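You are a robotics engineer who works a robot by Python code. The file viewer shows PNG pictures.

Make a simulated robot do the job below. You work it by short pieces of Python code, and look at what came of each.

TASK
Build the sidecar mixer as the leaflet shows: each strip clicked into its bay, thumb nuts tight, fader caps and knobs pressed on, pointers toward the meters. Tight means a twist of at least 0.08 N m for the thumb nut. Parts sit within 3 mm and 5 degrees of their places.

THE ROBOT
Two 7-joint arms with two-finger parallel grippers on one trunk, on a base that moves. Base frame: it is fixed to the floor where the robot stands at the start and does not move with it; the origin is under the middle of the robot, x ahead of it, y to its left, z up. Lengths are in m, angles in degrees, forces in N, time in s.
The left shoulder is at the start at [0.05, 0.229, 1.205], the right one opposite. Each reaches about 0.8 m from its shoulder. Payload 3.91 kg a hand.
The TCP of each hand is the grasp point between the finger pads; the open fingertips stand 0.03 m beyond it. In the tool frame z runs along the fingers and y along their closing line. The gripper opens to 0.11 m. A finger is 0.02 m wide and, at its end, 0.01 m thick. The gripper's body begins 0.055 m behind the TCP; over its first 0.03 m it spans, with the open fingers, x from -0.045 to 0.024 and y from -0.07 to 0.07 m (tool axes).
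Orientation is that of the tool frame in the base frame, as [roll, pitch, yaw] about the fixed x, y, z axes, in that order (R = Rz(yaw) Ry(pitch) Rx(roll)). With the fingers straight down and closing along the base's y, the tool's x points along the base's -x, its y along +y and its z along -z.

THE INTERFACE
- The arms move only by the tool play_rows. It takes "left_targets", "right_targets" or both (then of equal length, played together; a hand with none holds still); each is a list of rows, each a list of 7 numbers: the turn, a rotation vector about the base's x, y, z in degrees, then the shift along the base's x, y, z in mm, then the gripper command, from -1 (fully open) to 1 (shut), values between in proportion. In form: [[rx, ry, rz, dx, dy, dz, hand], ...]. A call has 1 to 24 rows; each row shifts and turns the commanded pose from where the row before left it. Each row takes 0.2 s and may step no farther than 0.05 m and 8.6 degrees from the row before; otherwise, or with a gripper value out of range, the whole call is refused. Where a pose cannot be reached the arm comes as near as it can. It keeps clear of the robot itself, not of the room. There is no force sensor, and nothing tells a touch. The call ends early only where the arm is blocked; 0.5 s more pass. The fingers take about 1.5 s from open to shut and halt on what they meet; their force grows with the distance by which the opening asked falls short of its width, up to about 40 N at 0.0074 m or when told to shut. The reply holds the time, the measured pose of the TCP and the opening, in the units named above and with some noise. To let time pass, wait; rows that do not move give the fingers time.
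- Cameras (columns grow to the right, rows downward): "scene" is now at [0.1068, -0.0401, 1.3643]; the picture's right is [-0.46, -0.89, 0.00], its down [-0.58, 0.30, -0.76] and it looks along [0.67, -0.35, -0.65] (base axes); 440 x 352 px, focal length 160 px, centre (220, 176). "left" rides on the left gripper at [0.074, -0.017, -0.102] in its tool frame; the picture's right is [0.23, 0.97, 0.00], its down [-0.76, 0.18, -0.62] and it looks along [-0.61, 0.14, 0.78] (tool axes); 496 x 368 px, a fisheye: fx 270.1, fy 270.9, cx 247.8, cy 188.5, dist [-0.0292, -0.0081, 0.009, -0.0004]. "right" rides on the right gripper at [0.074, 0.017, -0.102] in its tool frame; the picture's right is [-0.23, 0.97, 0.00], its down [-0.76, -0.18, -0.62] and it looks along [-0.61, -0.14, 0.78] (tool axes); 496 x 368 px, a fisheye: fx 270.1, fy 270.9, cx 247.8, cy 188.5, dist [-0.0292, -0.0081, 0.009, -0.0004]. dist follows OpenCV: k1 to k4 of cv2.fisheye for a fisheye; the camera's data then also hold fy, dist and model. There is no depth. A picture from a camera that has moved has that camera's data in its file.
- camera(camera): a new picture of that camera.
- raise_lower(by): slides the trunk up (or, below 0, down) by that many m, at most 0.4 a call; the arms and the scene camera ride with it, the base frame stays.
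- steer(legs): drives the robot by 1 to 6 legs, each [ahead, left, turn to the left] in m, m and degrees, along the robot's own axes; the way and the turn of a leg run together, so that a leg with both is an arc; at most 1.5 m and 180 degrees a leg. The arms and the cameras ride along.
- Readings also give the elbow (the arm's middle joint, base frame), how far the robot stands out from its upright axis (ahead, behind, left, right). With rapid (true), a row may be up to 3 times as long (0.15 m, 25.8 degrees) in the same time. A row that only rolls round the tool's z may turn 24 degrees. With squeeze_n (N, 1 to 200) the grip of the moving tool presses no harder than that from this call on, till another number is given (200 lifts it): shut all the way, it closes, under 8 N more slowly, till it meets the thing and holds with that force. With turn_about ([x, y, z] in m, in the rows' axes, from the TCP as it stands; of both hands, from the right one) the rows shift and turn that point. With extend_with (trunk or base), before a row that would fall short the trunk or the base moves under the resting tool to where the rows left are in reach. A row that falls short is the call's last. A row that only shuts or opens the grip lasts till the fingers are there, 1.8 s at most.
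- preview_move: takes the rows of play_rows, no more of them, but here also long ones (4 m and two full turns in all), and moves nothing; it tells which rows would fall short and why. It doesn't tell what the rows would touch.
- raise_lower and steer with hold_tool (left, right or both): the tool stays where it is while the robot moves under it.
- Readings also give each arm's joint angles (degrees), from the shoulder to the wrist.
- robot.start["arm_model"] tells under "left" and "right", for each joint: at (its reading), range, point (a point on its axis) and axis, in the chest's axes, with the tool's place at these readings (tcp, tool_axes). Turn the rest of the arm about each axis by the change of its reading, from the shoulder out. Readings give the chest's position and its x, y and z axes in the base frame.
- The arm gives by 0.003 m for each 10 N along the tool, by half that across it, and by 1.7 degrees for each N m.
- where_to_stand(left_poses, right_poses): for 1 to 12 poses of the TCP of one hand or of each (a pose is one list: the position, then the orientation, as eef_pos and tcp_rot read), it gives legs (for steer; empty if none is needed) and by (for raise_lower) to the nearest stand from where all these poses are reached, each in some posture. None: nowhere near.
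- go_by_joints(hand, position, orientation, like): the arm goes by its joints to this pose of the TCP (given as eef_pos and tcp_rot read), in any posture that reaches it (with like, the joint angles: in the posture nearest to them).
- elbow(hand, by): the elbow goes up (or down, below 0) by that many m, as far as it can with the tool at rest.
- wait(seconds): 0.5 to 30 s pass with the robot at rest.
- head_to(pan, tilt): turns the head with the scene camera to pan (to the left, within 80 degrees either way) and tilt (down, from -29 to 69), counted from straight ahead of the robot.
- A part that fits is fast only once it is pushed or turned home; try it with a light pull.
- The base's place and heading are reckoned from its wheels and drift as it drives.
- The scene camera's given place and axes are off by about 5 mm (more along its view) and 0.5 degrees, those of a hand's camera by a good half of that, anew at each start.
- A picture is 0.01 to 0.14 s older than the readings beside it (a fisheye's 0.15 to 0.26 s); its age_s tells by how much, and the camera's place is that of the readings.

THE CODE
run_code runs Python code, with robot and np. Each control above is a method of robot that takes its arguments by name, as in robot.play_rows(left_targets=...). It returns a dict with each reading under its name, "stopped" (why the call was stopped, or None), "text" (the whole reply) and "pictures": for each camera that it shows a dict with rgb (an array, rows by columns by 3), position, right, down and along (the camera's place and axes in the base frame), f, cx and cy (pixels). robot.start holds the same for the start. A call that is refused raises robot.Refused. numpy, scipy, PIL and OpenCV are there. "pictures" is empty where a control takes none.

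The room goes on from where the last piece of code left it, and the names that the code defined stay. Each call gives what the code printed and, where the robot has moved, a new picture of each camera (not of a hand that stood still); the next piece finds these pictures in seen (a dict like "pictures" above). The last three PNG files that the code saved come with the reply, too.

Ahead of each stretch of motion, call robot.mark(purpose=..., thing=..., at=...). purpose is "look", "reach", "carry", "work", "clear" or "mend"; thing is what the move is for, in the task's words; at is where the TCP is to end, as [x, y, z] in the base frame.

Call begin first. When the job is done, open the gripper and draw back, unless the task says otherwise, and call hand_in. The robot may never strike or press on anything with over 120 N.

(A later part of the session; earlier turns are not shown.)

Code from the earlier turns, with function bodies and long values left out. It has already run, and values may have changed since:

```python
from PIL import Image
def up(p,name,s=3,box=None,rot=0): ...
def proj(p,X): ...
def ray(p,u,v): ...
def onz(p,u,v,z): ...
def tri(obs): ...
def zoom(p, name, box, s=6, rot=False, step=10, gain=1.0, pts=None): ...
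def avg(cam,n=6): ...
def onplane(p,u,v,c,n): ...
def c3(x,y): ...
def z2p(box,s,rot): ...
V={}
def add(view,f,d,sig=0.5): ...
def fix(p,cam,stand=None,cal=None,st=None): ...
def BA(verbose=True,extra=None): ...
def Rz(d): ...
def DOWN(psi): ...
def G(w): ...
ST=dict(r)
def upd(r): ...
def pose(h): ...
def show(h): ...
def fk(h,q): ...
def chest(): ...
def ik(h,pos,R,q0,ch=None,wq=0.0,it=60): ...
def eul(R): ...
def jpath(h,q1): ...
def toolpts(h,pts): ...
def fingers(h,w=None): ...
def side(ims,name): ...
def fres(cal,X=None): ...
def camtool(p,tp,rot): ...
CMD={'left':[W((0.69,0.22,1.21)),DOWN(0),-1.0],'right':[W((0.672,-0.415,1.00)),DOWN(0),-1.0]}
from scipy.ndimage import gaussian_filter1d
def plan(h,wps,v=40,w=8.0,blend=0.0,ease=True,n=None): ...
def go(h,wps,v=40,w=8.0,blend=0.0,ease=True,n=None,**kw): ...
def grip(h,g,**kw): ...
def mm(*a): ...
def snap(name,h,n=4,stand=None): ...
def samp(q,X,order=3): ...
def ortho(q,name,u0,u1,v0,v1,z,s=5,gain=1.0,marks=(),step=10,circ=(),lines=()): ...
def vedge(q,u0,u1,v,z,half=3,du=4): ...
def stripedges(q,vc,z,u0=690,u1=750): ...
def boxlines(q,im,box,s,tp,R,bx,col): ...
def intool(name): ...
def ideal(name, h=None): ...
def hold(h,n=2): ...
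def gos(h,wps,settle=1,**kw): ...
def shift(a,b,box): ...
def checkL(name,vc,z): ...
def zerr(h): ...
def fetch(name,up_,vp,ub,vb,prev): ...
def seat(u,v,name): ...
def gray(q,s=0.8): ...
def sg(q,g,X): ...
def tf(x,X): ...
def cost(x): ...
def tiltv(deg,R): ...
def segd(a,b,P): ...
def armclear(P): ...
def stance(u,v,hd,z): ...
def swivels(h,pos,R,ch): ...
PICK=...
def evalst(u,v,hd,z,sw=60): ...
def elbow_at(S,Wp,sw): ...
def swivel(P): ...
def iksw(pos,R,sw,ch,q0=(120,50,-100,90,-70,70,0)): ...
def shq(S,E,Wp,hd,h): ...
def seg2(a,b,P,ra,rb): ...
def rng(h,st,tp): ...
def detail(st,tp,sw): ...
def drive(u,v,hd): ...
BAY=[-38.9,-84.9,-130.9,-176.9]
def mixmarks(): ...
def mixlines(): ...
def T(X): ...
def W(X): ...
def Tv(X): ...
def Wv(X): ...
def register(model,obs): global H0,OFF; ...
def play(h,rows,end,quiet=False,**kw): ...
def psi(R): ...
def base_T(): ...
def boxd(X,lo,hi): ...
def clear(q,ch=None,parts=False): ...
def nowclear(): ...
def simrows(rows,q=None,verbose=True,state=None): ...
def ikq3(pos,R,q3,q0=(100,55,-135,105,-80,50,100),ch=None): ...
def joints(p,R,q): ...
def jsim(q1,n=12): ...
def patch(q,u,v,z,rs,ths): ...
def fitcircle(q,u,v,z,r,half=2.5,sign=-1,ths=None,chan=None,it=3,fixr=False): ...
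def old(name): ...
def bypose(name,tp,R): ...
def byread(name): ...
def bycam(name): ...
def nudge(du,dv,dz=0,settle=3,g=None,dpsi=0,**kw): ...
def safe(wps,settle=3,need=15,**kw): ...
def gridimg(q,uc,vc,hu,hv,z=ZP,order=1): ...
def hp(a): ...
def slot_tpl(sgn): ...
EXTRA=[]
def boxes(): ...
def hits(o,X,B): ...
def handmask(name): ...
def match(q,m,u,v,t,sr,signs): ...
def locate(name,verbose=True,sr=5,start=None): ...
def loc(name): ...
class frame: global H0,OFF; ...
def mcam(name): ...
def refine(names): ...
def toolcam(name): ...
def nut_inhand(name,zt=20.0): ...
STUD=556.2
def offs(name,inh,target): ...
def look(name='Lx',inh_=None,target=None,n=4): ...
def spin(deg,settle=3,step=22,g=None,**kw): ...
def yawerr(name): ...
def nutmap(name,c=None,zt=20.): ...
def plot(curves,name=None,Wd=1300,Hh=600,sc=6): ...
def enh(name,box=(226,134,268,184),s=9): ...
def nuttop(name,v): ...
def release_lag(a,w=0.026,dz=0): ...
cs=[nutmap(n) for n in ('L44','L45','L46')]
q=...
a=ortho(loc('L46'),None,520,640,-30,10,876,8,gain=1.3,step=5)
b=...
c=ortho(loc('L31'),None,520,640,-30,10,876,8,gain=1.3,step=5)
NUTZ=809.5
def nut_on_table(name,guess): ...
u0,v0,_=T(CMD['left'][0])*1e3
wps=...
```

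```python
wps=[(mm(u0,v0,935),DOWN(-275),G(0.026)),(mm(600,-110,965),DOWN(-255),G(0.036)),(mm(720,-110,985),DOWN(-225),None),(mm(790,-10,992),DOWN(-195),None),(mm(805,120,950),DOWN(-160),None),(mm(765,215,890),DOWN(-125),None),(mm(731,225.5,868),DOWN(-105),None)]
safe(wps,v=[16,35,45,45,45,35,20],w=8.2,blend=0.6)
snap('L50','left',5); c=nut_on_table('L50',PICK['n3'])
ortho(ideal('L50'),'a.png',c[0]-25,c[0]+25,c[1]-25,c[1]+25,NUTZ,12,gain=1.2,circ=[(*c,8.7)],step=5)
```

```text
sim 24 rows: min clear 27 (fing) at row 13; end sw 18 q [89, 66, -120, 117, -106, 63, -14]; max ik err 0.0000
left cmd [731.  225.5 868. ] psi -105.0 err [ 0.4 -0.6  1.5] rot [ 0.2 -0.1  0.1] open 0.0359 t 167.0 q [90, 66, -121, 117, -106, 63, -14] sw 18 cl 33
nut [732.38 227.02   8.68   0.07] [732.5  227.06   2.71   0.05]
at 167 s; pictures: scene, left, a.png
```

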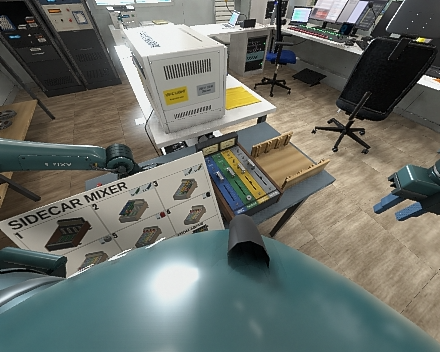

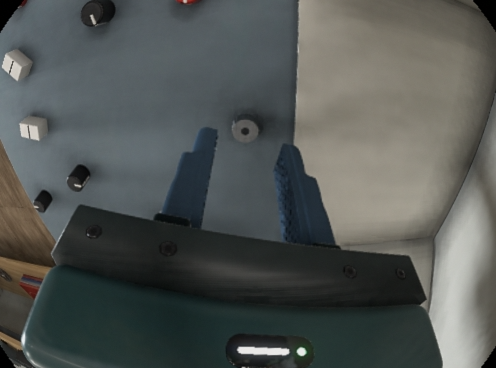

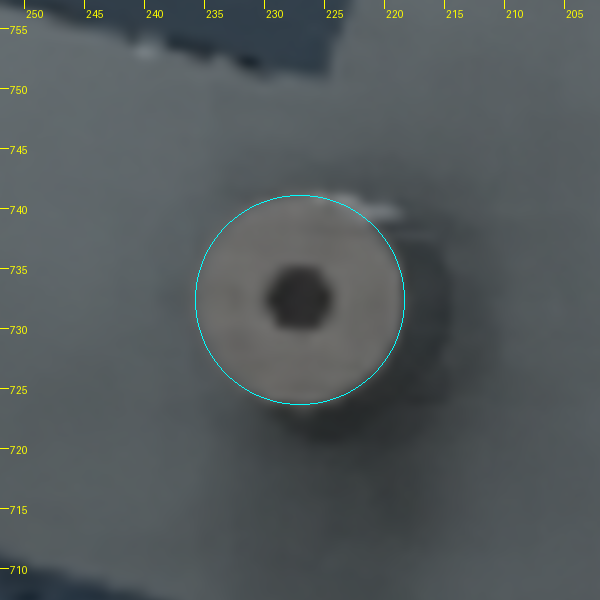

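```python
def nut_pose(name):
    """centre (x,y) and depth of the held nut's top in the tool frame"""
    q=toolcam(name); th=np.r_[-50:51:5,130:231:5].astype(float)
    c=fitcircle(q,0,0,-18.3,8.63,half=3.5,ths=th,it=4); c=fitcircle(q,*c[:2],-18.3,8.63,ths=th)
    zt=18.3+0.6*122.8*(8.63/c[2]-1); c2=fitcircle(q,*c[:2],-zt,8.63,ths=th); h=fitcircle(q,*c2[:2],-zt,2.7,half=1.5,sign=1)
    print('   nut in hand',c2.round(2),h.round(2),'zt %.1f'%zt); m=(c2[:2]+h[:2])/2 if np.linalg.norm(c2[:2]-h[:2])<0.4 else c2[:2]
    return [m[0],-m[1],zt+13]
safe([(mm(732.3,226.7,845),None,None),(mm(732.3,226.7,828.5),None,None)],v=[14,9],settle=0)
robot.mark(purpose='carry',thing='thumb nut',at=W(mm(STUD,BAY[0],907)).tolist())
grip('left',1.0,squeeze_n=25); assert 0.0145<ST['left_opening']<0.018
safe([(mm(740,222,880),DOWN(-100),None),(mm(755,140,945),DOWN(-80),None),(mm(735,-20,965),DOWN(-50),None),(mm(660,-85,965),DOWN(-28),None),(mm(575,-62,950),DOWN(-14),None),(mm(557.4,-38.6,935),DOWN(-8),None),(mm(557.4,-38.6,922.5),None,None)],v=[22,40,45,40,35,20,10],blend=0.6)
inh=None; snap('L51','left',5); locate('L51'); inh=nut_pose('L51'); d=offs('L51',inh,(STUD,BAY[0])); print(d.round(2))
zoom(V['L51'][0],'a.png',(170,40,330,200),6,gain=1.3)
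```

```text
sim 5 rows: min clear 34 (fore) at row 4; end sw 22 q [85, 63, -123, 113, -109, 57, -13]; max ik err 0.0000
left cmd [732.3 226.7 828.5] psi -105.0 err [0.6 0.4 1.7] rot [ 0.2 -0.1  0.1] open 0.0359 t 168.3 q [85, 64, -122, 114, -109, 59, -14] sw 20 cl 33
left cmd [732.3 226.7 828.5] psi -105.0 err [0.3 0.5 1.7] rot [ 0.2 -0.1  0.1] open 0.0161 t 169.7 q [85, 64, -122, 114, -109, 59, -14] sw 20 cl 33
sim 18 rows: min clear 20 (body) at row 17; end sw 15 q [93, 11, -110, 102, -91, 70, 119]; max ik err 0.0000
left cmd [557.4 -38.6 922.5] psi -8.0 err [-0.2 -1.  -0.1] rot [ 0.1  0.2 -0.1] open 0.016 t 174.0 q [93, 10, -111, 102, -91, 70, 119] sw 15 cl 21
L51 n 6 rms 0.20 tcp [555.82 -39.95 920.05] vs cmd [-1.58 -1.35 -2.45] rot vs cmd [ 0.15  0.29 -0.02]
   nut in hand [ 0.38 -0.19  8.65  0.07] [ 0.39 -0.21  2.66  0.05] zt 18.0
[  0.19   1.21 889.06]
at 174 s; pictures: scene, left, a.png
```

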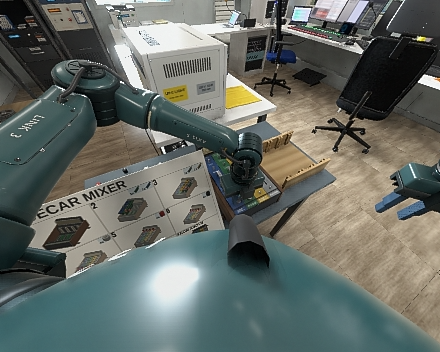

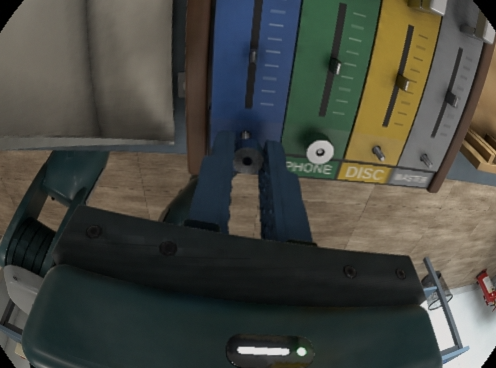

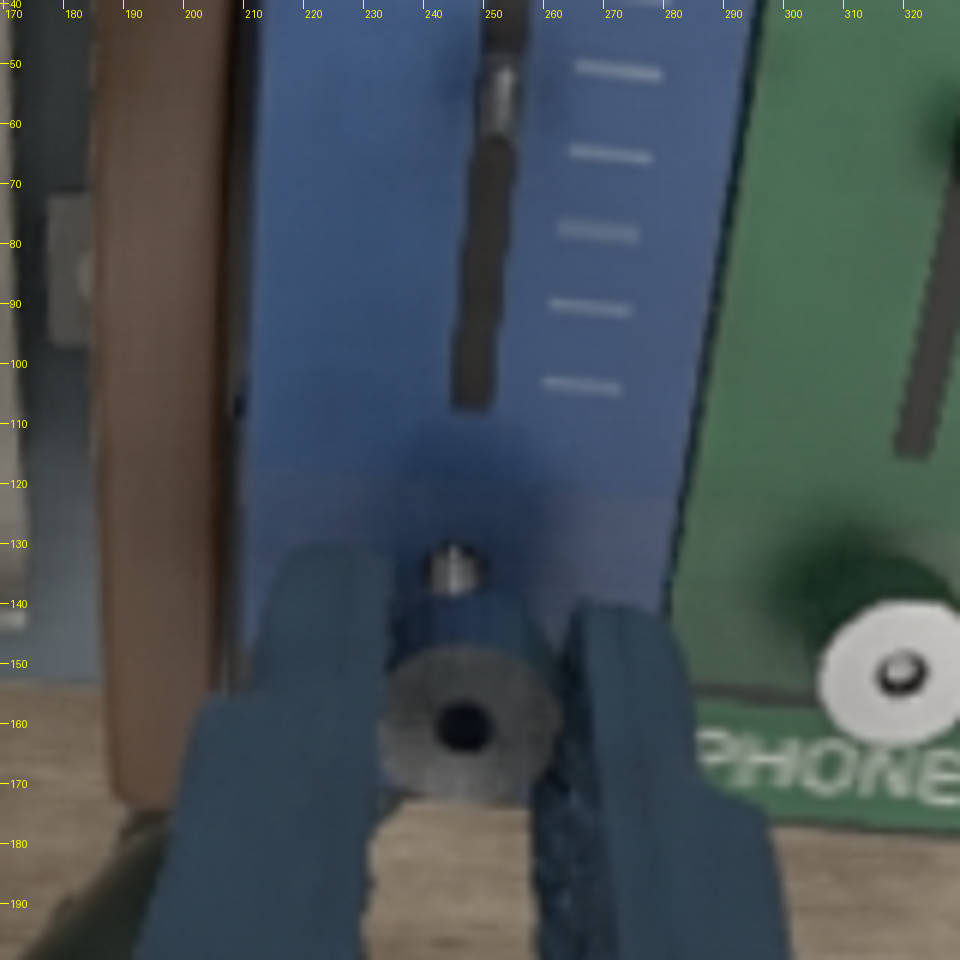

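```python
def lower_on(d,inh,target,z1,z2,tag):
    """d: measured offset and height of the part's underside; go to z1 (just engaged), check, then to z2"""
    p=T(CMD['left'][0])*1e3
    gos('left',[(mm(p[0]+d[0],p[1]+d[1],p[2]-1.5),None,None),(mm(p[0]+d[0],p[1]+d[1],p[2]-(d[2]-z1)),None,None)],v=[1.6,4],settle=3,ease=False)
    d=look(tag,inh,target)
    if d[2]>z1+2.0: print('blocked'); return False
    if z2 is not None: nudge(0.6*d[0],0.6*d[1],z2-d[2],settle=0)
    return True
ok=lower_on(d,inh,(STUD,BAY[0]),880,873.6,'L52'); print(ok)
if ok:
    robot.mark(purpose='work',thing='tighten thumb nut',at=W(mm(STUD,BAY[0],906)).tolist())
    spin(-277,step=23.5); look('L53'); print(nuttop('L53',BAY[0]))
    side([enh('L53',s=12)],'a.png')
```

```text
left cmd [557.6 -37.4 913.4] psi -8.0 err [-0.2  1.9  3.3] rot [0.  0.1 0. ] open 0.016 t 175.5 q [92, 11, -111, 102, -92, 69, 119] sw 15 cl 17
L52 n 6 rms 0.20 tcp [556.22 -37.27 914.23] vs cmd [-1.36  0.11  0.79] rot vs cmd [ 0.    0.26 -0.02]
   offset to target [ -0.24  -1.38 883.24]
blocked
False
at 176 s; pictures: scene, left
```

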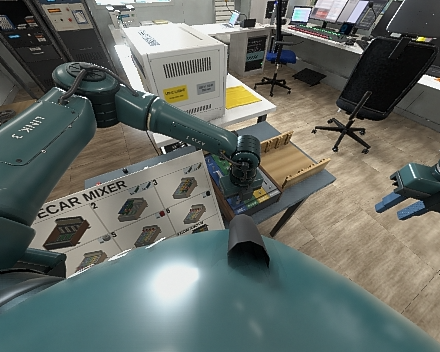

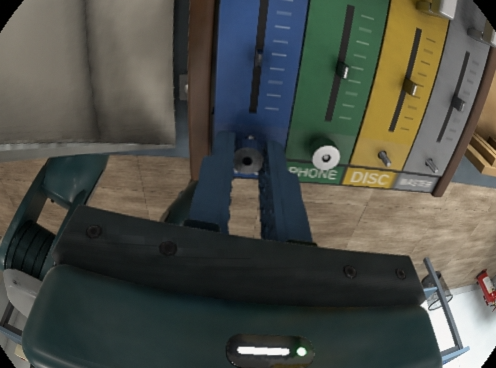

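```python
nudge(-0.2,-1.6,0)
d=look('L52',inh,(STUD,BAY[0])); print(nut_pose('L52'))
```

```text
left cmd [557.4 -39.  913.4] psi -8.0 err [-0.2  0.8 -0.5] rot [ 0.1  0.2 -0.1] open 0.016 t 176.4 q [92, 10, -111, 102, -92, 69, 119] sw 15 cl 17
L52 n 6 rms 0.23 tcp [555.91 -39.38 910.93] vs cmd [-1.48 -0.4  -2.51] rot vs cmd [ 0.15  0.34 -0.02]
   offset to target [  0.12   0.65 879.94]
   nut in hand [1.75 0.08 9.67 0.26] [3.36 0.42 2.54 0.05] zt 13.2
[np.float64(1.7488108922125964), np.float64(-0.07603383157762873), np.float64(26.228014491182183)]
at 176 s; pictures: scene, left
```

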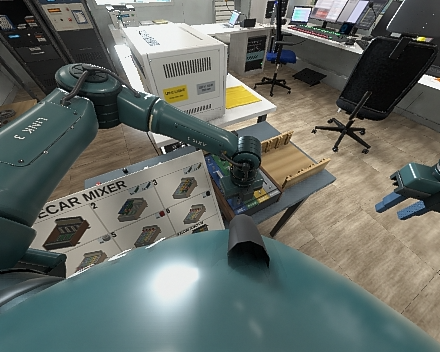

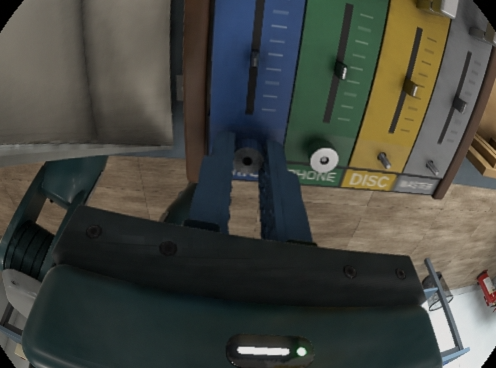

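```python
nudge(0.1,0.3,-6.5,settle=0)
robot.mark(purpose='work',thing='tighten thumb nut',at=W(mm(STUD,BAY[0],906)).tolist())
spin(-277,step=23.5); look('L53'); print(nuttop('L53',BAY[0]))
side([enh('L53',s=12)],'a.png')
```

```text
left cmd [557.5 -38.7 906.9] psi -8.0 err [-0.5  1.2  3.1] rot [ 0.1  0.3 -0.1] open 0.0161 t 177.1 q [91, 10, -112, 101, -93, 69, 119] sw 15 cl 16
left cmd [557.5 -38.7 906.9] psi 75.0 err [-0.9 -0.7  0.8] rot [ 0.1  0.4 -0.1] open 0.016 t 180.2 q [93, 9, -113, 101, -91, 67, -158] sw 18 cl 25
L53 n 3 rms 0.05 tcp [555.06 -38.32 907.52] vs cmd [-2.43  0.37  0.58] rot vs cmd [ 0.08  0.38 -0.16]
(np.float64(888.29), [-1.03, 0.06], np.float64(8.72))
at 180 s; pictures: scene, left, a.png
```

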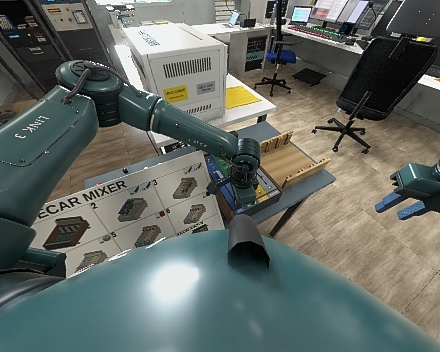

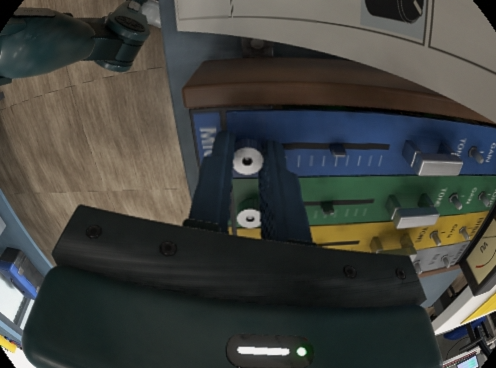

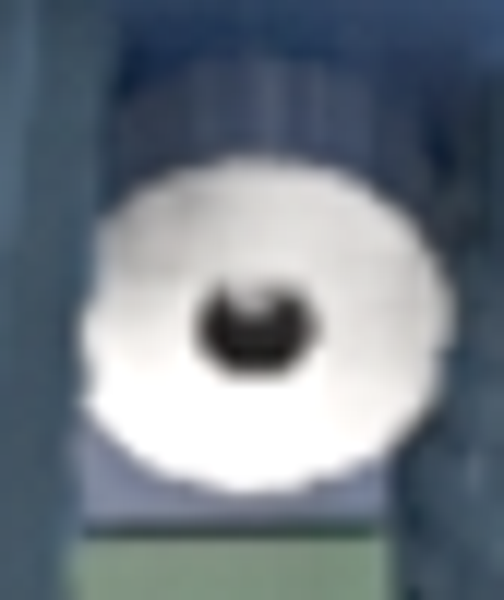

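```python
def gauge(name):
    q=toolcam(name); c=fitcircle(q,-1,0,-19,8.65,half=3.5,ths=np.r_[-50:51:5,130:231:5].astype(float),it=4)
    xs=np.arange(-5,3,0.02); Xs,Ys=np.meshgrid(xs,np.linspace(-.5,.5,5),indexing='ij')
    a=samp(q,W(np.stack([c[0]+Xs,c[1]+Ys+0.24*0*Xs,np.full_like(Xs,-19)],-1).reshape(-1,3)/1e3).reshape(*Xs.shape,3)).mean((1,2))
    g=gaussian_filter1d(a,8,order=1); i=np.argmin(a); far=xs[np.argmin(g[:i])]; near=xs[i+np.argmax(g[i:])]
    return round(float(near-far),2),round(float(a[i])),round(float(a[i:].max()))
print([(n,gauge(n)) for n in ('L34','L38','L39','L40','L41','L42','L44','L46','L53')])
def stroke(deg,sq=None,push=0):
    g=G(0.026)
    play('left',[[0,0,0,0,0,0,g]],[CMD['left'][0],CMD['left'][1],g],quiet=True)
    spin(deg,settle=0,step=23.5,quiet=True)
    grip('left',1.0,quiet=True,**({'squeeze_n':sq} if sq else {})); assert ST['left_opening']>0.0145
    spin(-deg,step=23.5)
for k in range(2):
    stroke(277); n='L5%d'%(k+4); look(n); print(nuttop(n,BAY[0]),gauge(n))
side([enh('L5%d'%i,s=10) for i in (3,4,5)],'a.png')
```

```text
[('L34', (3.86, 7, 121)), ('L38', (3.14, 2, 132)), ('L39', (2.46, 7, 131)), ('L40', (2.18, 10, 154)), ('L41', (1.72, 13, 123)), ('L42', (1.64, 13, 133)), ('L44', (2.16, 17, 140)), ('L46', (1.62, 14, 135)), ('L53', (5.18, 8, 122))]
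left cmd [557.5 -38.7 906.9] psi 75.0 err [-0.4  0.1 -0.6] rot [ 0.2 -0.1 -0.1] open 0.0162 t 187.6 q [93, 9, -114, 102, -91, 67, -157] sw 18 cl 24
L54 n 3 rms 0.11 tcp [555.08 -36.95 906.15] vs cmd [-2.41  1.74 -0.79] rot vs cmd [ 0.15 -0.08 -0.18]
(np.float64(887.23), [-1.19, 0.06], np.float64(8.72)) (3.3, 3, 129)
left cmd [557.5 -38.7 906.9] psi 75.0 err [ 0.4 -0.7 -0. ] rot [ 0.2  0.1 -0.2] open 0.0161 t 195.1 q [93, 9, -114, 101, -91, 67, -158] sw 18 cl 24
L55 n 3 rms 0.11 tcp [555.45 -38.16 905.46] vs cmd [-2.04  0.53 -1.48] rot vs cmd [ 0.2   0.1  -0.08]
(np.float64(886.63), [-0.72, 0.04], np.float64(8.69)) (3.18, 5, 139)
at 195 s; pictures: scene, a.png
```

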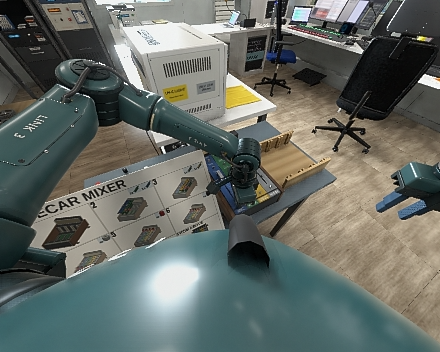

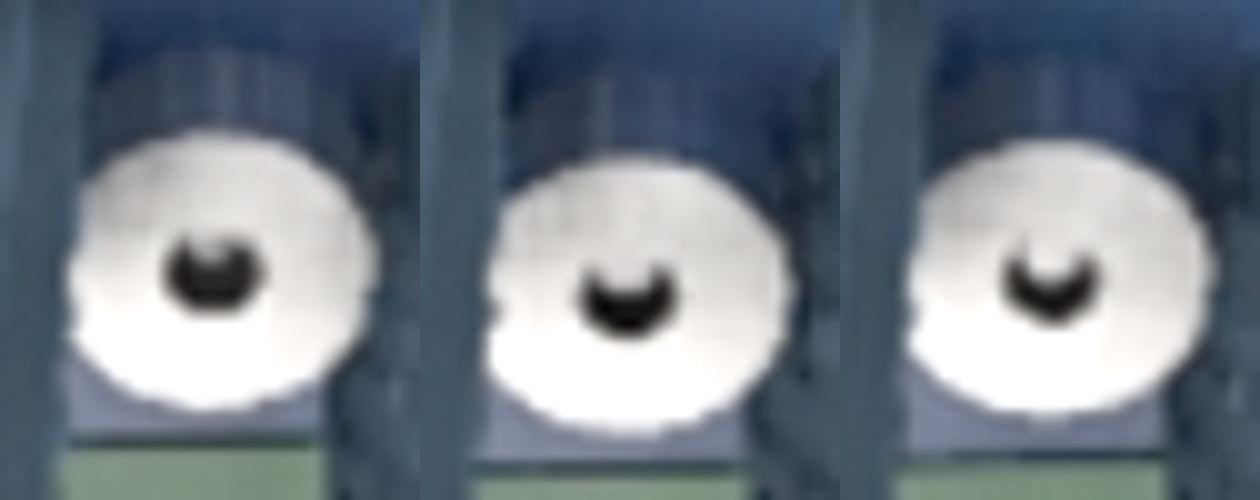

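```python
def slipcheck(a,b):
    ca,pa=nutmap(a,zt=19.); cb,pb=nutmap(b,zt=19.); sh=np.arange(-30,31); n=len(pa)
    cc=[np.corrcoef(pa[50:n-50],pb[50+s:n-50+s])[0,1] for s in sh]
    print('   knurl shift %.1f deg (corr %.2f; corr at 0: %.2f)'%(sh[np.argmax(cc)]*0.5,max(cc),cc[30]))
    im=side([enh(a,s=10),enh(b,s=10),plot([pa,pb],None,Wd=780,Hh=500,sc=12)],'a.png')
def last_stroke(deg,v,tag):
    g=G(0.026)
    play('left',[[0,0,0,0,0,0,g]],[CMD['left'][0],CMD['left'][1],g],quiet=True)
    spin(deg,settle=0,step=23.5,quiet=True)
    grip('left',1.0,quiet=True); assert ST['left_opening']>0.0145
    spin(-deg+7,step=23.5); look(tag+'a',n=10); print(nuttop(tag+'a',v),gauge(tag+'a'))
    spin(-7,squeeze_n=40); look(tag+'b',n=10); print(nuttop(tag+'b',v),gauge(tag+'b')); slipcheck(tag+'a',tag+'b')
for k in range(2):
    stroke(277); n='L5%d'%(k+6); look(n); print(nuttop(n,BAY[0]),gauge(n))
last_stroke(277,BAY[0],'L58')
```

```text
left cmd [557.5 -38.7 906.9] psi 75.0 err [-0.1  1.9 -1.2] rot [0.3 0.  0.1] open 0.0162 t 202.6 q [93, 9, -114, 101, -91, 66, -158] sw 18 cl 26
L56 n 3 rms 0.12 tcp [555.86 -37.64 904.83] vs cmd [-1.63  1.05 -2.11] rot vs cmd [ 0.27 -0.05 -0.09]
(np.float64(886.04), [-0.37, 0.02], np.float64(8.64)) (2.54, 12, 146)
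left cmd [557.5 -38.7 906.9] psi 75.0 err [0.1 0.7 0.4] rot [ 0.   0.  -0.3] open 0.0159 t 210.5 q [93, 9, -114, 101, -92, 66, -158] sw 18 cl 25
L57 n 3 rms 0.03 tcp [555.45 -37.69 906.7 ] vs cmd [-2.03  0.99 -0.24] rot vs cmd [-0.01 -0.02 -0.02]
(np.float64(885.89), [-0.81, 0.04], np.float64(8.71)) (1.84, 8, 145)
left cmd [557.5 -38.7 906.9] psi 82.0 err [-1.3 -0.4  0.2] rot [0. 0. 0.] open 0.0163 t 217.9 q [92, 9, -114, 101, -93, 66, -150] sw 18 cl 35
L58a n 2 rms 0.01 tcp [554.45 -38.24 906.31] vs cmd [-3.04  0.45 -0.63] rot vs cmd [-0.    0.    0.02]
(np.float64(885.27), [-1.39, -0.1], np.float64(8.72)) (1.64, 10, 121)
left cmd [557.5 -38.7 906.9] psi 75.0 err [-1.5 -0.9  0.2] rot [-0.1  0.3  0.1] open 0.0155 t 218.8 q [92, 9, -114, 101, -92, 66, -158] sw 18 cl 24
L58b n 3 rms 0.07 tcp [555.26 -39.53 905.26] vs cmd [-2.23 -0.85 -1.68] rot vs cmd [-0.14  0.3   0.06]
(np.float64(885.64), [-0.59, 0.03], np.float64(8.63)) (1.78, 13, 144)
   knurl shift 5.5 deg (corr 0.91; corr at 0: -0.17)
at 219 s; pictures: scene, a.png
```

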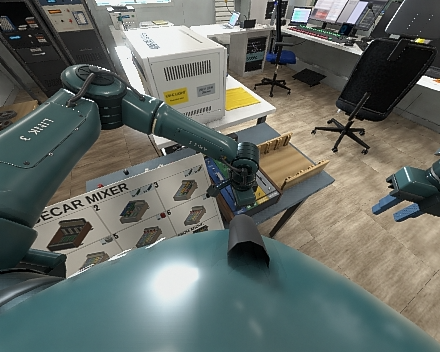

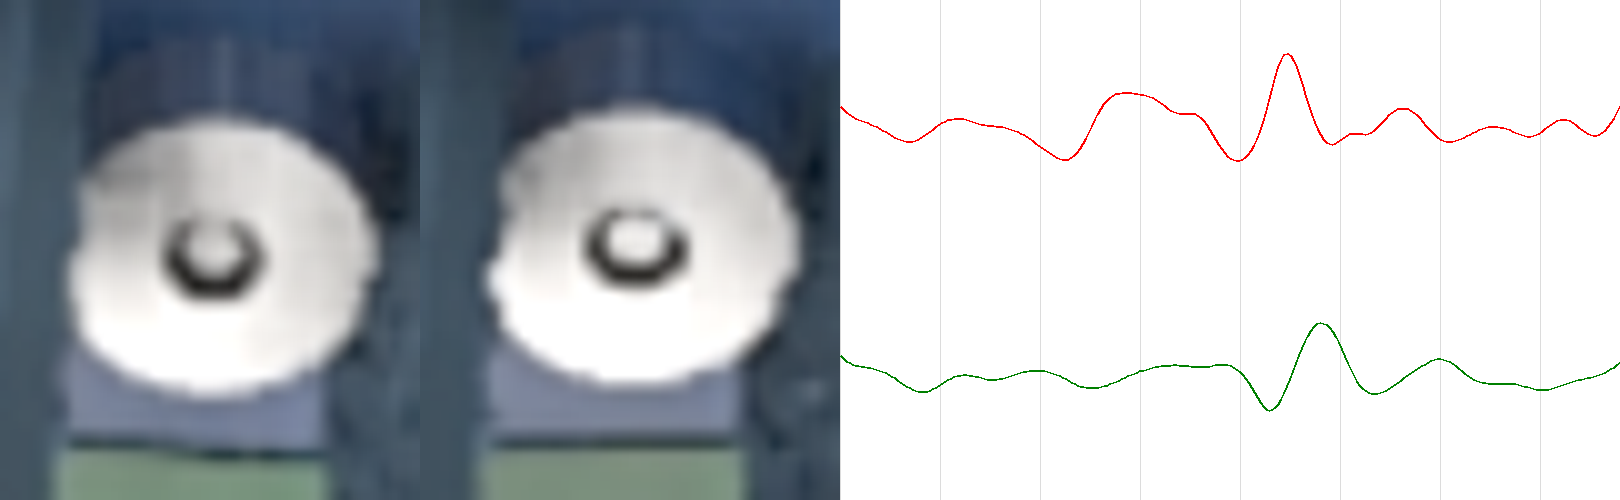

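```python
EXTRA.append(((STUD-9,BAY[0]-9,872),(STUD+9,BAY[0]+9,886)))
robot.mark(purpose='clear',thing='thumb nut',at=W(mm(560,-45,945)).tolist())
u0,v0,_=T(CMD['left'][0])*1e3
play('left',[[0,0,0,0,0,0,G(0.026)]],[CMD['left'][0],CMD['left'][1],G(0.026)],quiet=True)
robot.mark(purpose='reach',thing='thumb nut',at=W(mm(748,390,828.5)).tolist())
wps=[(mm(u0,v0-2,935),DOWN(-280),G(0.026)),(mm(590,-100,965),DOWN(-262),G(0.036)),(mm(720,-110,985),DOWN(-232),None),(mm(790,-10,992),DOWN(-202),None),(mm(815,130,955),DOWN(-168),None),(mm(805,290,915),DOWN(-132),None),(mm(757,388,880),DOWN(-108),None)]
rows,end=plan('left',wps,v=[16,35,45,45,45,40,25],w=8.2,blend=0.6); o=simrows(rows); print([(round(x[0]),x[1],round(x[2]),x[4][:3].round().astype(int).tolist()) for x in o[-10:]])
safe(wps,v=[16,35,45,45,45,40,25],w=8.2,blend=0.6,need=20)
snap('L60','left',5); c=nut_on_table('L60',PICK['n1'])
rows,end=plan('left',[(mm(c[0],c[1],850),None,None),(mm(c[0],c[1],828.5),None,None)],v=[14,9]); o=simrows(rows)
zoom(avg('scene',3),'a.png',(0,100,160,240),8,gain=1.3)
```

```text
sim 26 rows: min clear 27 (fing) at row 12; end sw 15 q [102, 97, -131, 117, -106, 65, -49]; max ik err 0.0000
[(57, 'cam', 20, [102, 53, -121]), (59, 'cam', 19, [103, 59, -123]), (63, 'cam', 19, [103, 65, -125]), (69, 'cam', 18, [104, 72, -126]), (75, 'cam', 17, [104, 77, -128]), (75, 'cam', 17, [104, 82, -129]), (65, 'fore', 16, [104, 86, -129]), (51, 'fore', 16, [103, 91, -130]), (38, 'fore', 15, [103, 95, -131]), (31, 'fore', 15, [102, 97, -131])]
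sim 26 rows: min clear 27 (fing) at row 12; end sw 15 q [102, 97, -131, 117, -106, 65, -49]; max ik err 0.0000
left cmd [757. 388. 880.] psi -108.0 err [0.5 1.  1.4] rot [-0.  -0.1 -0.1] open 0.0358 t 225.8 q [97, 98, -124, 118, -104, 67, -50] sw 14 cl 29
nut [748.02 390.16   8.61   0.11] [748.   390.25   2.73   0.12]
sim 6 rows: min clear 11 (fore) at row 5; end sw 24 q [93, 93, -131, 114, -108, 56, -45]; max ik err 0.0000
at 226 s; pictures: scene, left, a.png
```

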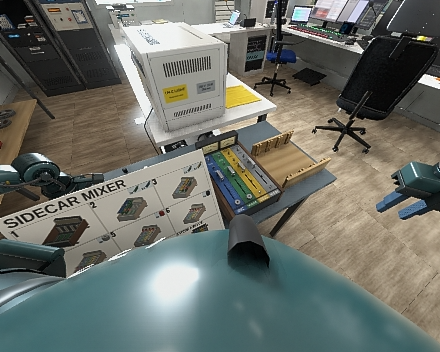

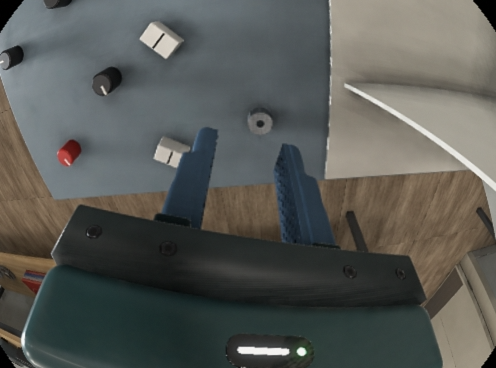

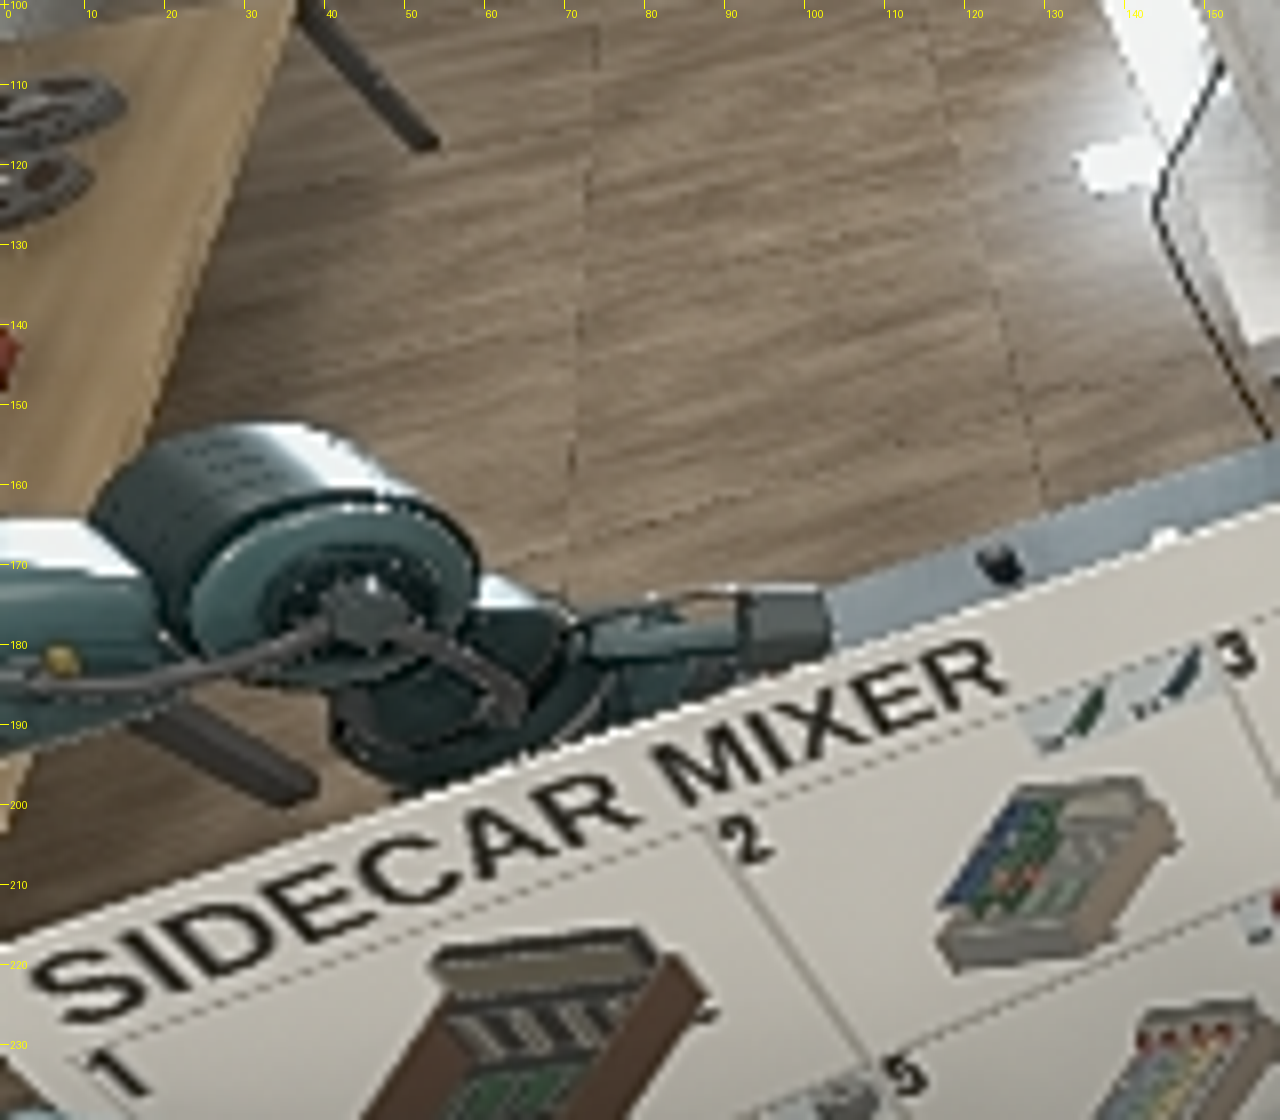

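```python
import inspect
robot.mark(purpose='reach',thing='thumb nut',at=W(mm(c[0],c[1],828.5)).tolist())
safe([(mm(c[0]+0.3,c[1],850),None,G(0.032))],v=14,settle=0,need=9)
print(nowclear())
assert nowclear()[1]>9
safe([(mm(c[0]+0.3,c[1],828.5),None,None)],v=10,settle=2,need=7)
grip('left',1.0,squeeze_n=25)
snap('L61','left',4); nut_pose('L61')
Image.fromarray(np.asarray(V['L61'][0]['rgb']).astype(np.uint8)).resize((992,736)).save('a.png')
```

```text
sim 4 rows: min clear 15 (fore) at row 3; end sw 19 q [95, 96, -128, 117, -107, 61, -47]; max ik err 0.0000
left cmd [748.3 390.2 850. ] psi -108.0 err [0.  1.4 0.8] rot [-0.  -0.1 -0.2] open 0.0319 t 227.0 q [94, 96, -127, 117, -107, 61, -47] sw 19 cl 14
(np.float64(19.292642285565357), np.float64(14.240186884323595))
sim 4 rows: min clear 12 (fore) at row 3; end sw 24 q [92, 93, -130, 114, -108, 56, -45]; max ik err 0.0000
left cmd [748.3 390.2 828.5] psi -108.0 err [0.9 0.8 1.9] rot [-0.  -0.  -0.2] open 0.0319 t 228.2 q [91, 93, -129, 114, -108, 56, -46] sw 23 cl 12
left cmd [748.3 390.2 828.5] psi -108.0 err [0.9 0.4 1.9] rot [-0.1  0.   0.1] open 0.0161 t 229.3 q [91, 93, -129, 115, -108, 56, -45] sw 23 cl 12
   nut in hand [-2.07 -0.25  8.27  0.07] [-1.84 -0.65  1.16  0.03] zt 4.9
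at 229 s; pictures: scene, left, a.png
```

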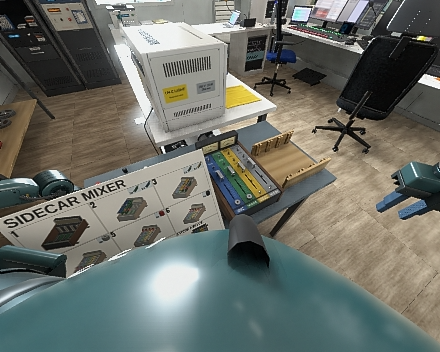

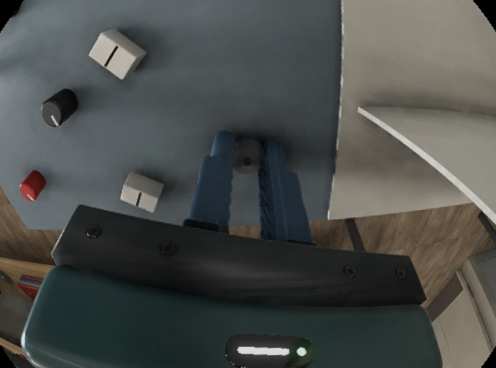

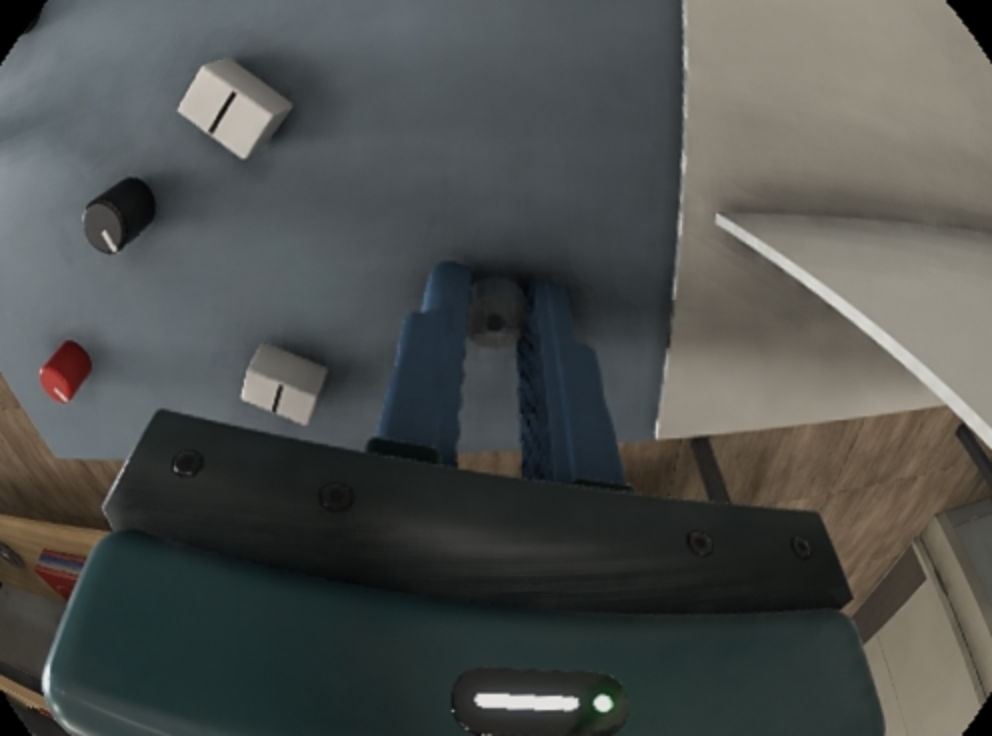

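```python
wps=[(mm(750,390,875),DOWN(-108),None),(mm(775,300,925),DOWN(-100),None),(mm(775,140,945),DOWN(-80),None),(mm(745,-20,965),DOWN(-45),None),(mm(670,-110,965),DOWN(0),None),(mm(575,-130.9,945),DOWN(38),None),(mm(557.4,-130.9,922.5),DOWN(43),None)]
rows,end=plan('left',wps,v=[25,40,40,40,40,35,15],blend=0.8); o=simrows(rows); print([(round(x[0]),x[1],int(x[4][6])) for x in o])
```

```text
sim 27 rows: min clear 13 (fore) at row 0; end sw 21 q [94, -5, -113, 78, -81, 69, 159]; max ik err 0.0000
[(13, 'fore', -46), (20, 'fore', -47), (33, 'fore', -44), (51, 'fore', -37), (70, 'fore', -29), (70, 'body', -20), (69, 'body', -11), (67, 'body', -2), (63, 'body', 4), (56, 'body', 13), (48, 'body', 23), (41, 'body', 32), (46, 'fing', 41), (40, 'fing', 49), (52, 'body', 58), (51, 'body', 67), (56, 'body', 76), (55, 'body', 85), (67, 'body', 94), (80, 'body', 103), (81, 'body', 114), (81, 'fore', 124), (72, 'cam', 135), (62, 'cam', 145), (60, 'cam', 152), (59, 'cam', 156), (59, 'cam', 158)]
at 229 s; pictures: none, as the robot has not moved
```

```python
robot.mark(purpose='carry',thing='thumb nut',at=W(mm(556.2,BAY[2],907)).tolist())
safe(wps,v=[25,40,40,40,40,35,15],blend=0.8,settle=3,need=10)
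snap('L62','left',8); locate('L62'); inh=nut_pose('L62'); print(inh, offs('L62',inh,(STUD,BAY[2])))
side([enh('L62',s=12)],'a.png')
```

```text
sim 27 rows: min clear 13 (fore) at row 0; end sw 21 q [94, -5, -113, 78, -81, 69, 159]; max ik err 0.0000
left cmd [ 557.4 -130.9  922.5] psi 43.0 err [ 0.9 -1.2 -0.1] rot [0.1 0.2 0. ] open 0.016 t 235.9 q [90, -4, -107, 78, -86, 73, 159] sw 13 cl 59
L62 n 4 rms 0.17 tcp [ 555.99 -131.91  920.18] vs cmd [-1.41 -1.01 -2.32] rot vs cmd [ 0.05  0.19 -0.1 ]
   nut in hand [ 0.04 -0.28  8.62  0.08] [ 0.03 -0.25  2.66  0.05] zt 18.5
[np.float64(0.030804147633521003), np.float64(0.2676109549206934), np.float64(31.516307648145293)] [  0.1121249   1.159692  888.6641841]
at 236 s; pictures: scene, left, a.png
```

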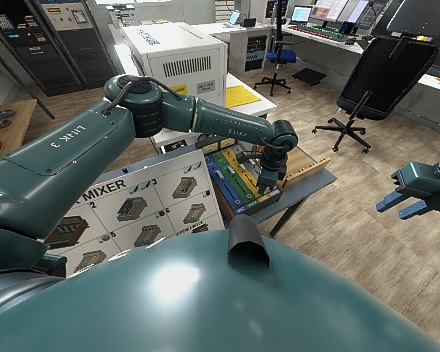

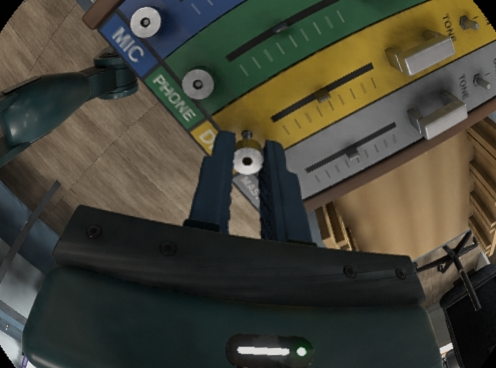

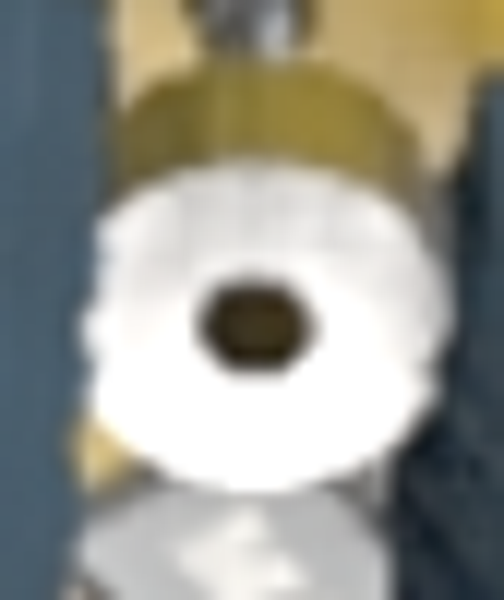

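```python
d=offs('L62',inh,(STUD,BAY[2]))
ok=lower_on(d,inh,(STUD,BAY[2]),880,873.5,'L63'); print(ok)
```

```text
left cmd [ 557.5 -129.7  913.8] psi 43.0 err [ 0.2  0.1 -1. ] rot [ 0.1  0.2 -0.1] open 0.016 t 237.2 q [89, -4, -108, 77, -87, 73, 159] sw 13 cl 56
L63 n 3 rms 0.09 tcp [ 555.98 -130.84  910.83] vs cmd [-1.53 -1.1  -3.01] rot vs cmd [ 0.05  0.21 -0.09]
   offset to target [  0.13   0.08 879.31]
left cmd [ 557.6 -129.7  908. ] psi 43.0 err [0.4 0.4 0.9] rot [ 0.   0.1 -0.1] open 0.0161 t 237.9 q [88, -4, -108, 77, -88, 72, 159] sw 13 cl 53
True
at 238 s; pictures: scene, left
```

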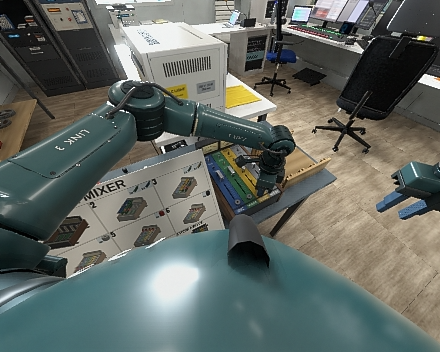

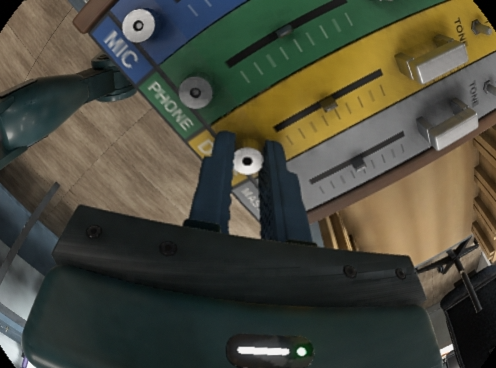

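```python
robot.mark(purpose='work',thing='thumb nut',at=W(mm(556.2,BAY[2],907)).tolist())
nudge(0,0,-1.0,settle=0)
spin(-328,step=23.5)
look('L64',n=8); print(nuttop('L64',BAY[2]),gauge('L64'))
side([enh('L64',s=12)],'a.png')
```

```text
left cmd [ 557.6 -129.7  907. ] psi 43.0 err [0.4 0.4 1.9] rot [-0.1  0.1 -0.2] open 0.0159 t 238.1 q [88, -4, -108, 77, -88, 72, 159] sw 13 cl 54
left cmd [ 557.6 -129.7  907. ] psi 75.0 err [-0.9 -0.7  0.8] rot [-0.2  0.1 -0.3] open 0.0159 t 241.6 q [86, -3, -105, 77, -90, 74, -169] sw 10 cl 48
L64 n 4 rms 0.15 tcp [ 555.7  -131.17  905.96] vs cmd [-1.89 -1.48 -1.07] rot vs cmd [-0.25  0.06 -0.02]
(np.float64(888.26), [-0.18, 0.01], np.float64(8.57)) (3.56, 5, 116)
at 242 s; pictures: scene, left, a.png
```

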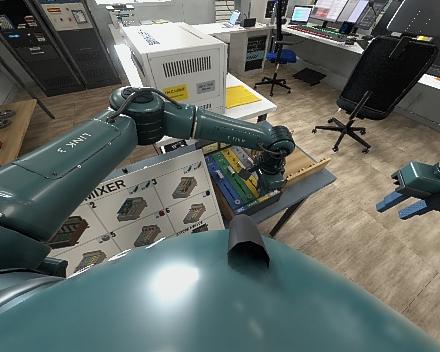

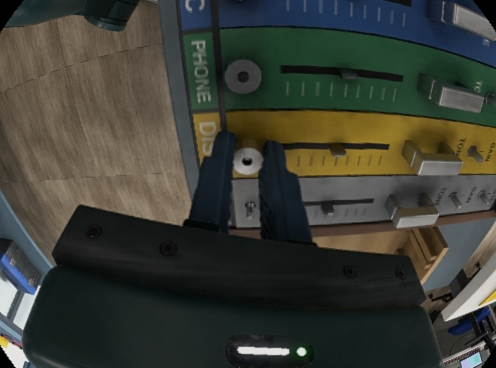

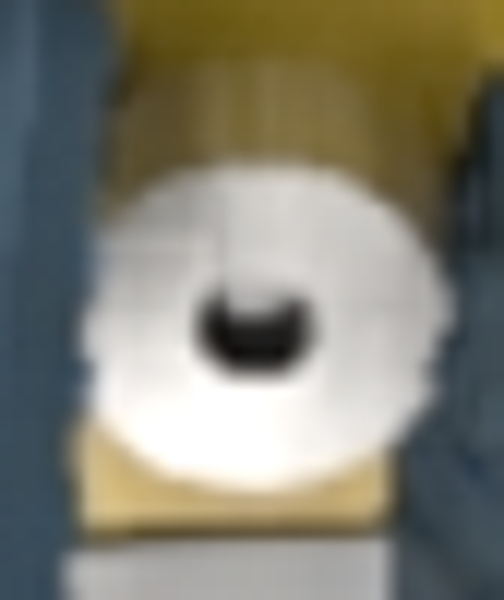

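```python
for k in range(3):
    stroke(328)
    look('L65_%d'%k,n=8); print(nuttop('L65_%d'%k,BAY[2]),gauge('L65_%d'%k))
side([enh('L65_%d'%k,s=10) for k in range(3)],'a.png')
```

```text
left cmd [ 557.6 -129.7  907. ] psi 75.0 err [ 0.1  0.2 -0.5] rot [ 0.4  0.1 -0.3] open 0.0162 t 250.5 q [86, -3, -105, 77, -90, 75, -169] sw 10 cl 45
L65_0 n 4 rms 0.15 tcp [ 556.1  -130.02  904.9 ] vs cmd [-1.49 -0.33 -2.12] rot vs cmd [ 0.35  0.09 -0.22]
(np.float64(887.67), [-0.24, 0.01], np.float64(8.54)) (3.2, 4, 129)
left cmd [ 557.6 -129.7  907. ] psi 75.0 err [ 1.5 -0.4  0.3] rot [0.1 0.2 0.2] open 0.0163 t 259.3 q [86, -3, -106, 77, -90, 74, -168] sw 10 cl 46
L65_1 n 4 rms 0.08 tcp [ 555.9  -130.35  904.96] vs cmd [-1.69 -0.66 -2.06] rot vs cmd [-0.01  0.19  0.2 ]
(np.float64(887.13), [-0.34, 0.02], np.float64(8.54)) (2.5, 2, 128)
left cmd [ 557.6 -129.7  907. ] psi 75.0 err [ 0.3  0.2 -0.6] rot [-0.  -0.1  0.2] open 0.016 t 268.9 q [86, -3, -106, 77, -91, 74, -168] sw 10 cl 44
L65_2 n 4 rms 0.10 tcp [ 555.84 -130.38  904.54] vs cmd [-1.75 -0.69 -2.48] rot vs cmd [-0.1 -0.1  0.2]
(np.float64(885.99), [-0.36, 0.02], np.float64(8.6)) (2.26, 7, 126)
at 269 s; pictures: scene, a.png
```

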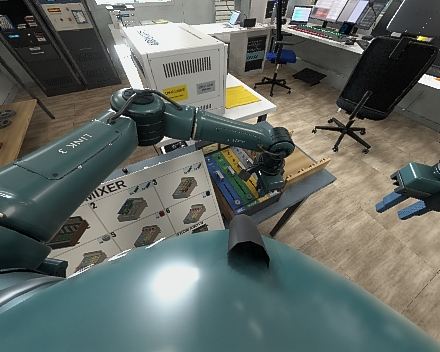

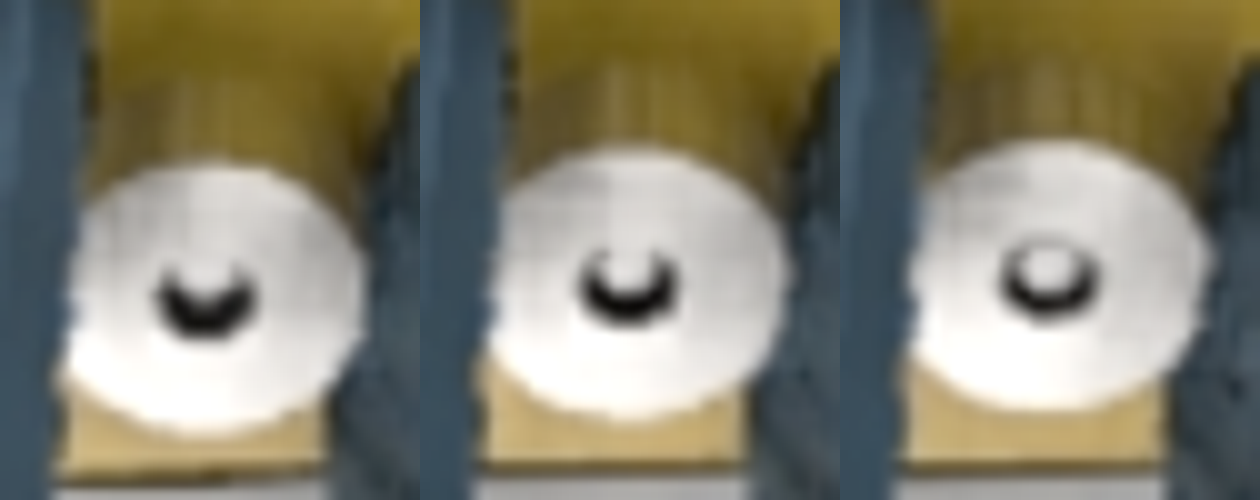

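```python
last_stroke(328,BAY[2],'L66')
```

```text
left cmd [ 557.6 -129.7  907. ] psi 82.0 err [-0.1 -0.1  1. ] rot [-0.2 -0.1  0. ] open 0.0163 t 277.7 q [86, -3, -106, 77, -91, 74, -162] sw 10 cl 45
L66a n 5 rms 0.12 tcp [ 555.83 -130.68  905.16] vs cmd [-1.76 -0.99 -1.87] rot vs cmd [-0.33 -0.08  0.05]
(np.float64(885.52), [-0.19, -0.01], np.float64(8.54)) (1.62, 12, 112)
left cmd [ 557.6 -129.7  907. ] psi 75.0 err [1.1 0.7 0.7] rot [-0.2  0.1  0.3] open 0.0156 t 278.6 q [86, -3, -106, 77, -91, 74, -168] sw 10 cl 45
L66b n 4 rms 0.07 tcp [ 556.08 -129.81  905.54] vs cmd [-1.51 -0.12 -1.49] rot vs cmd [-0.23  0.06  0.38]
(np.float64(885.82), [-0.22, 0.01], np.float64(8.58)) (1.72, 15, 133)
   knurl shift 4.5 deg (corr 0.60; corr at 0: 0.18)
at 279 s; pictures: scene, a.png
```

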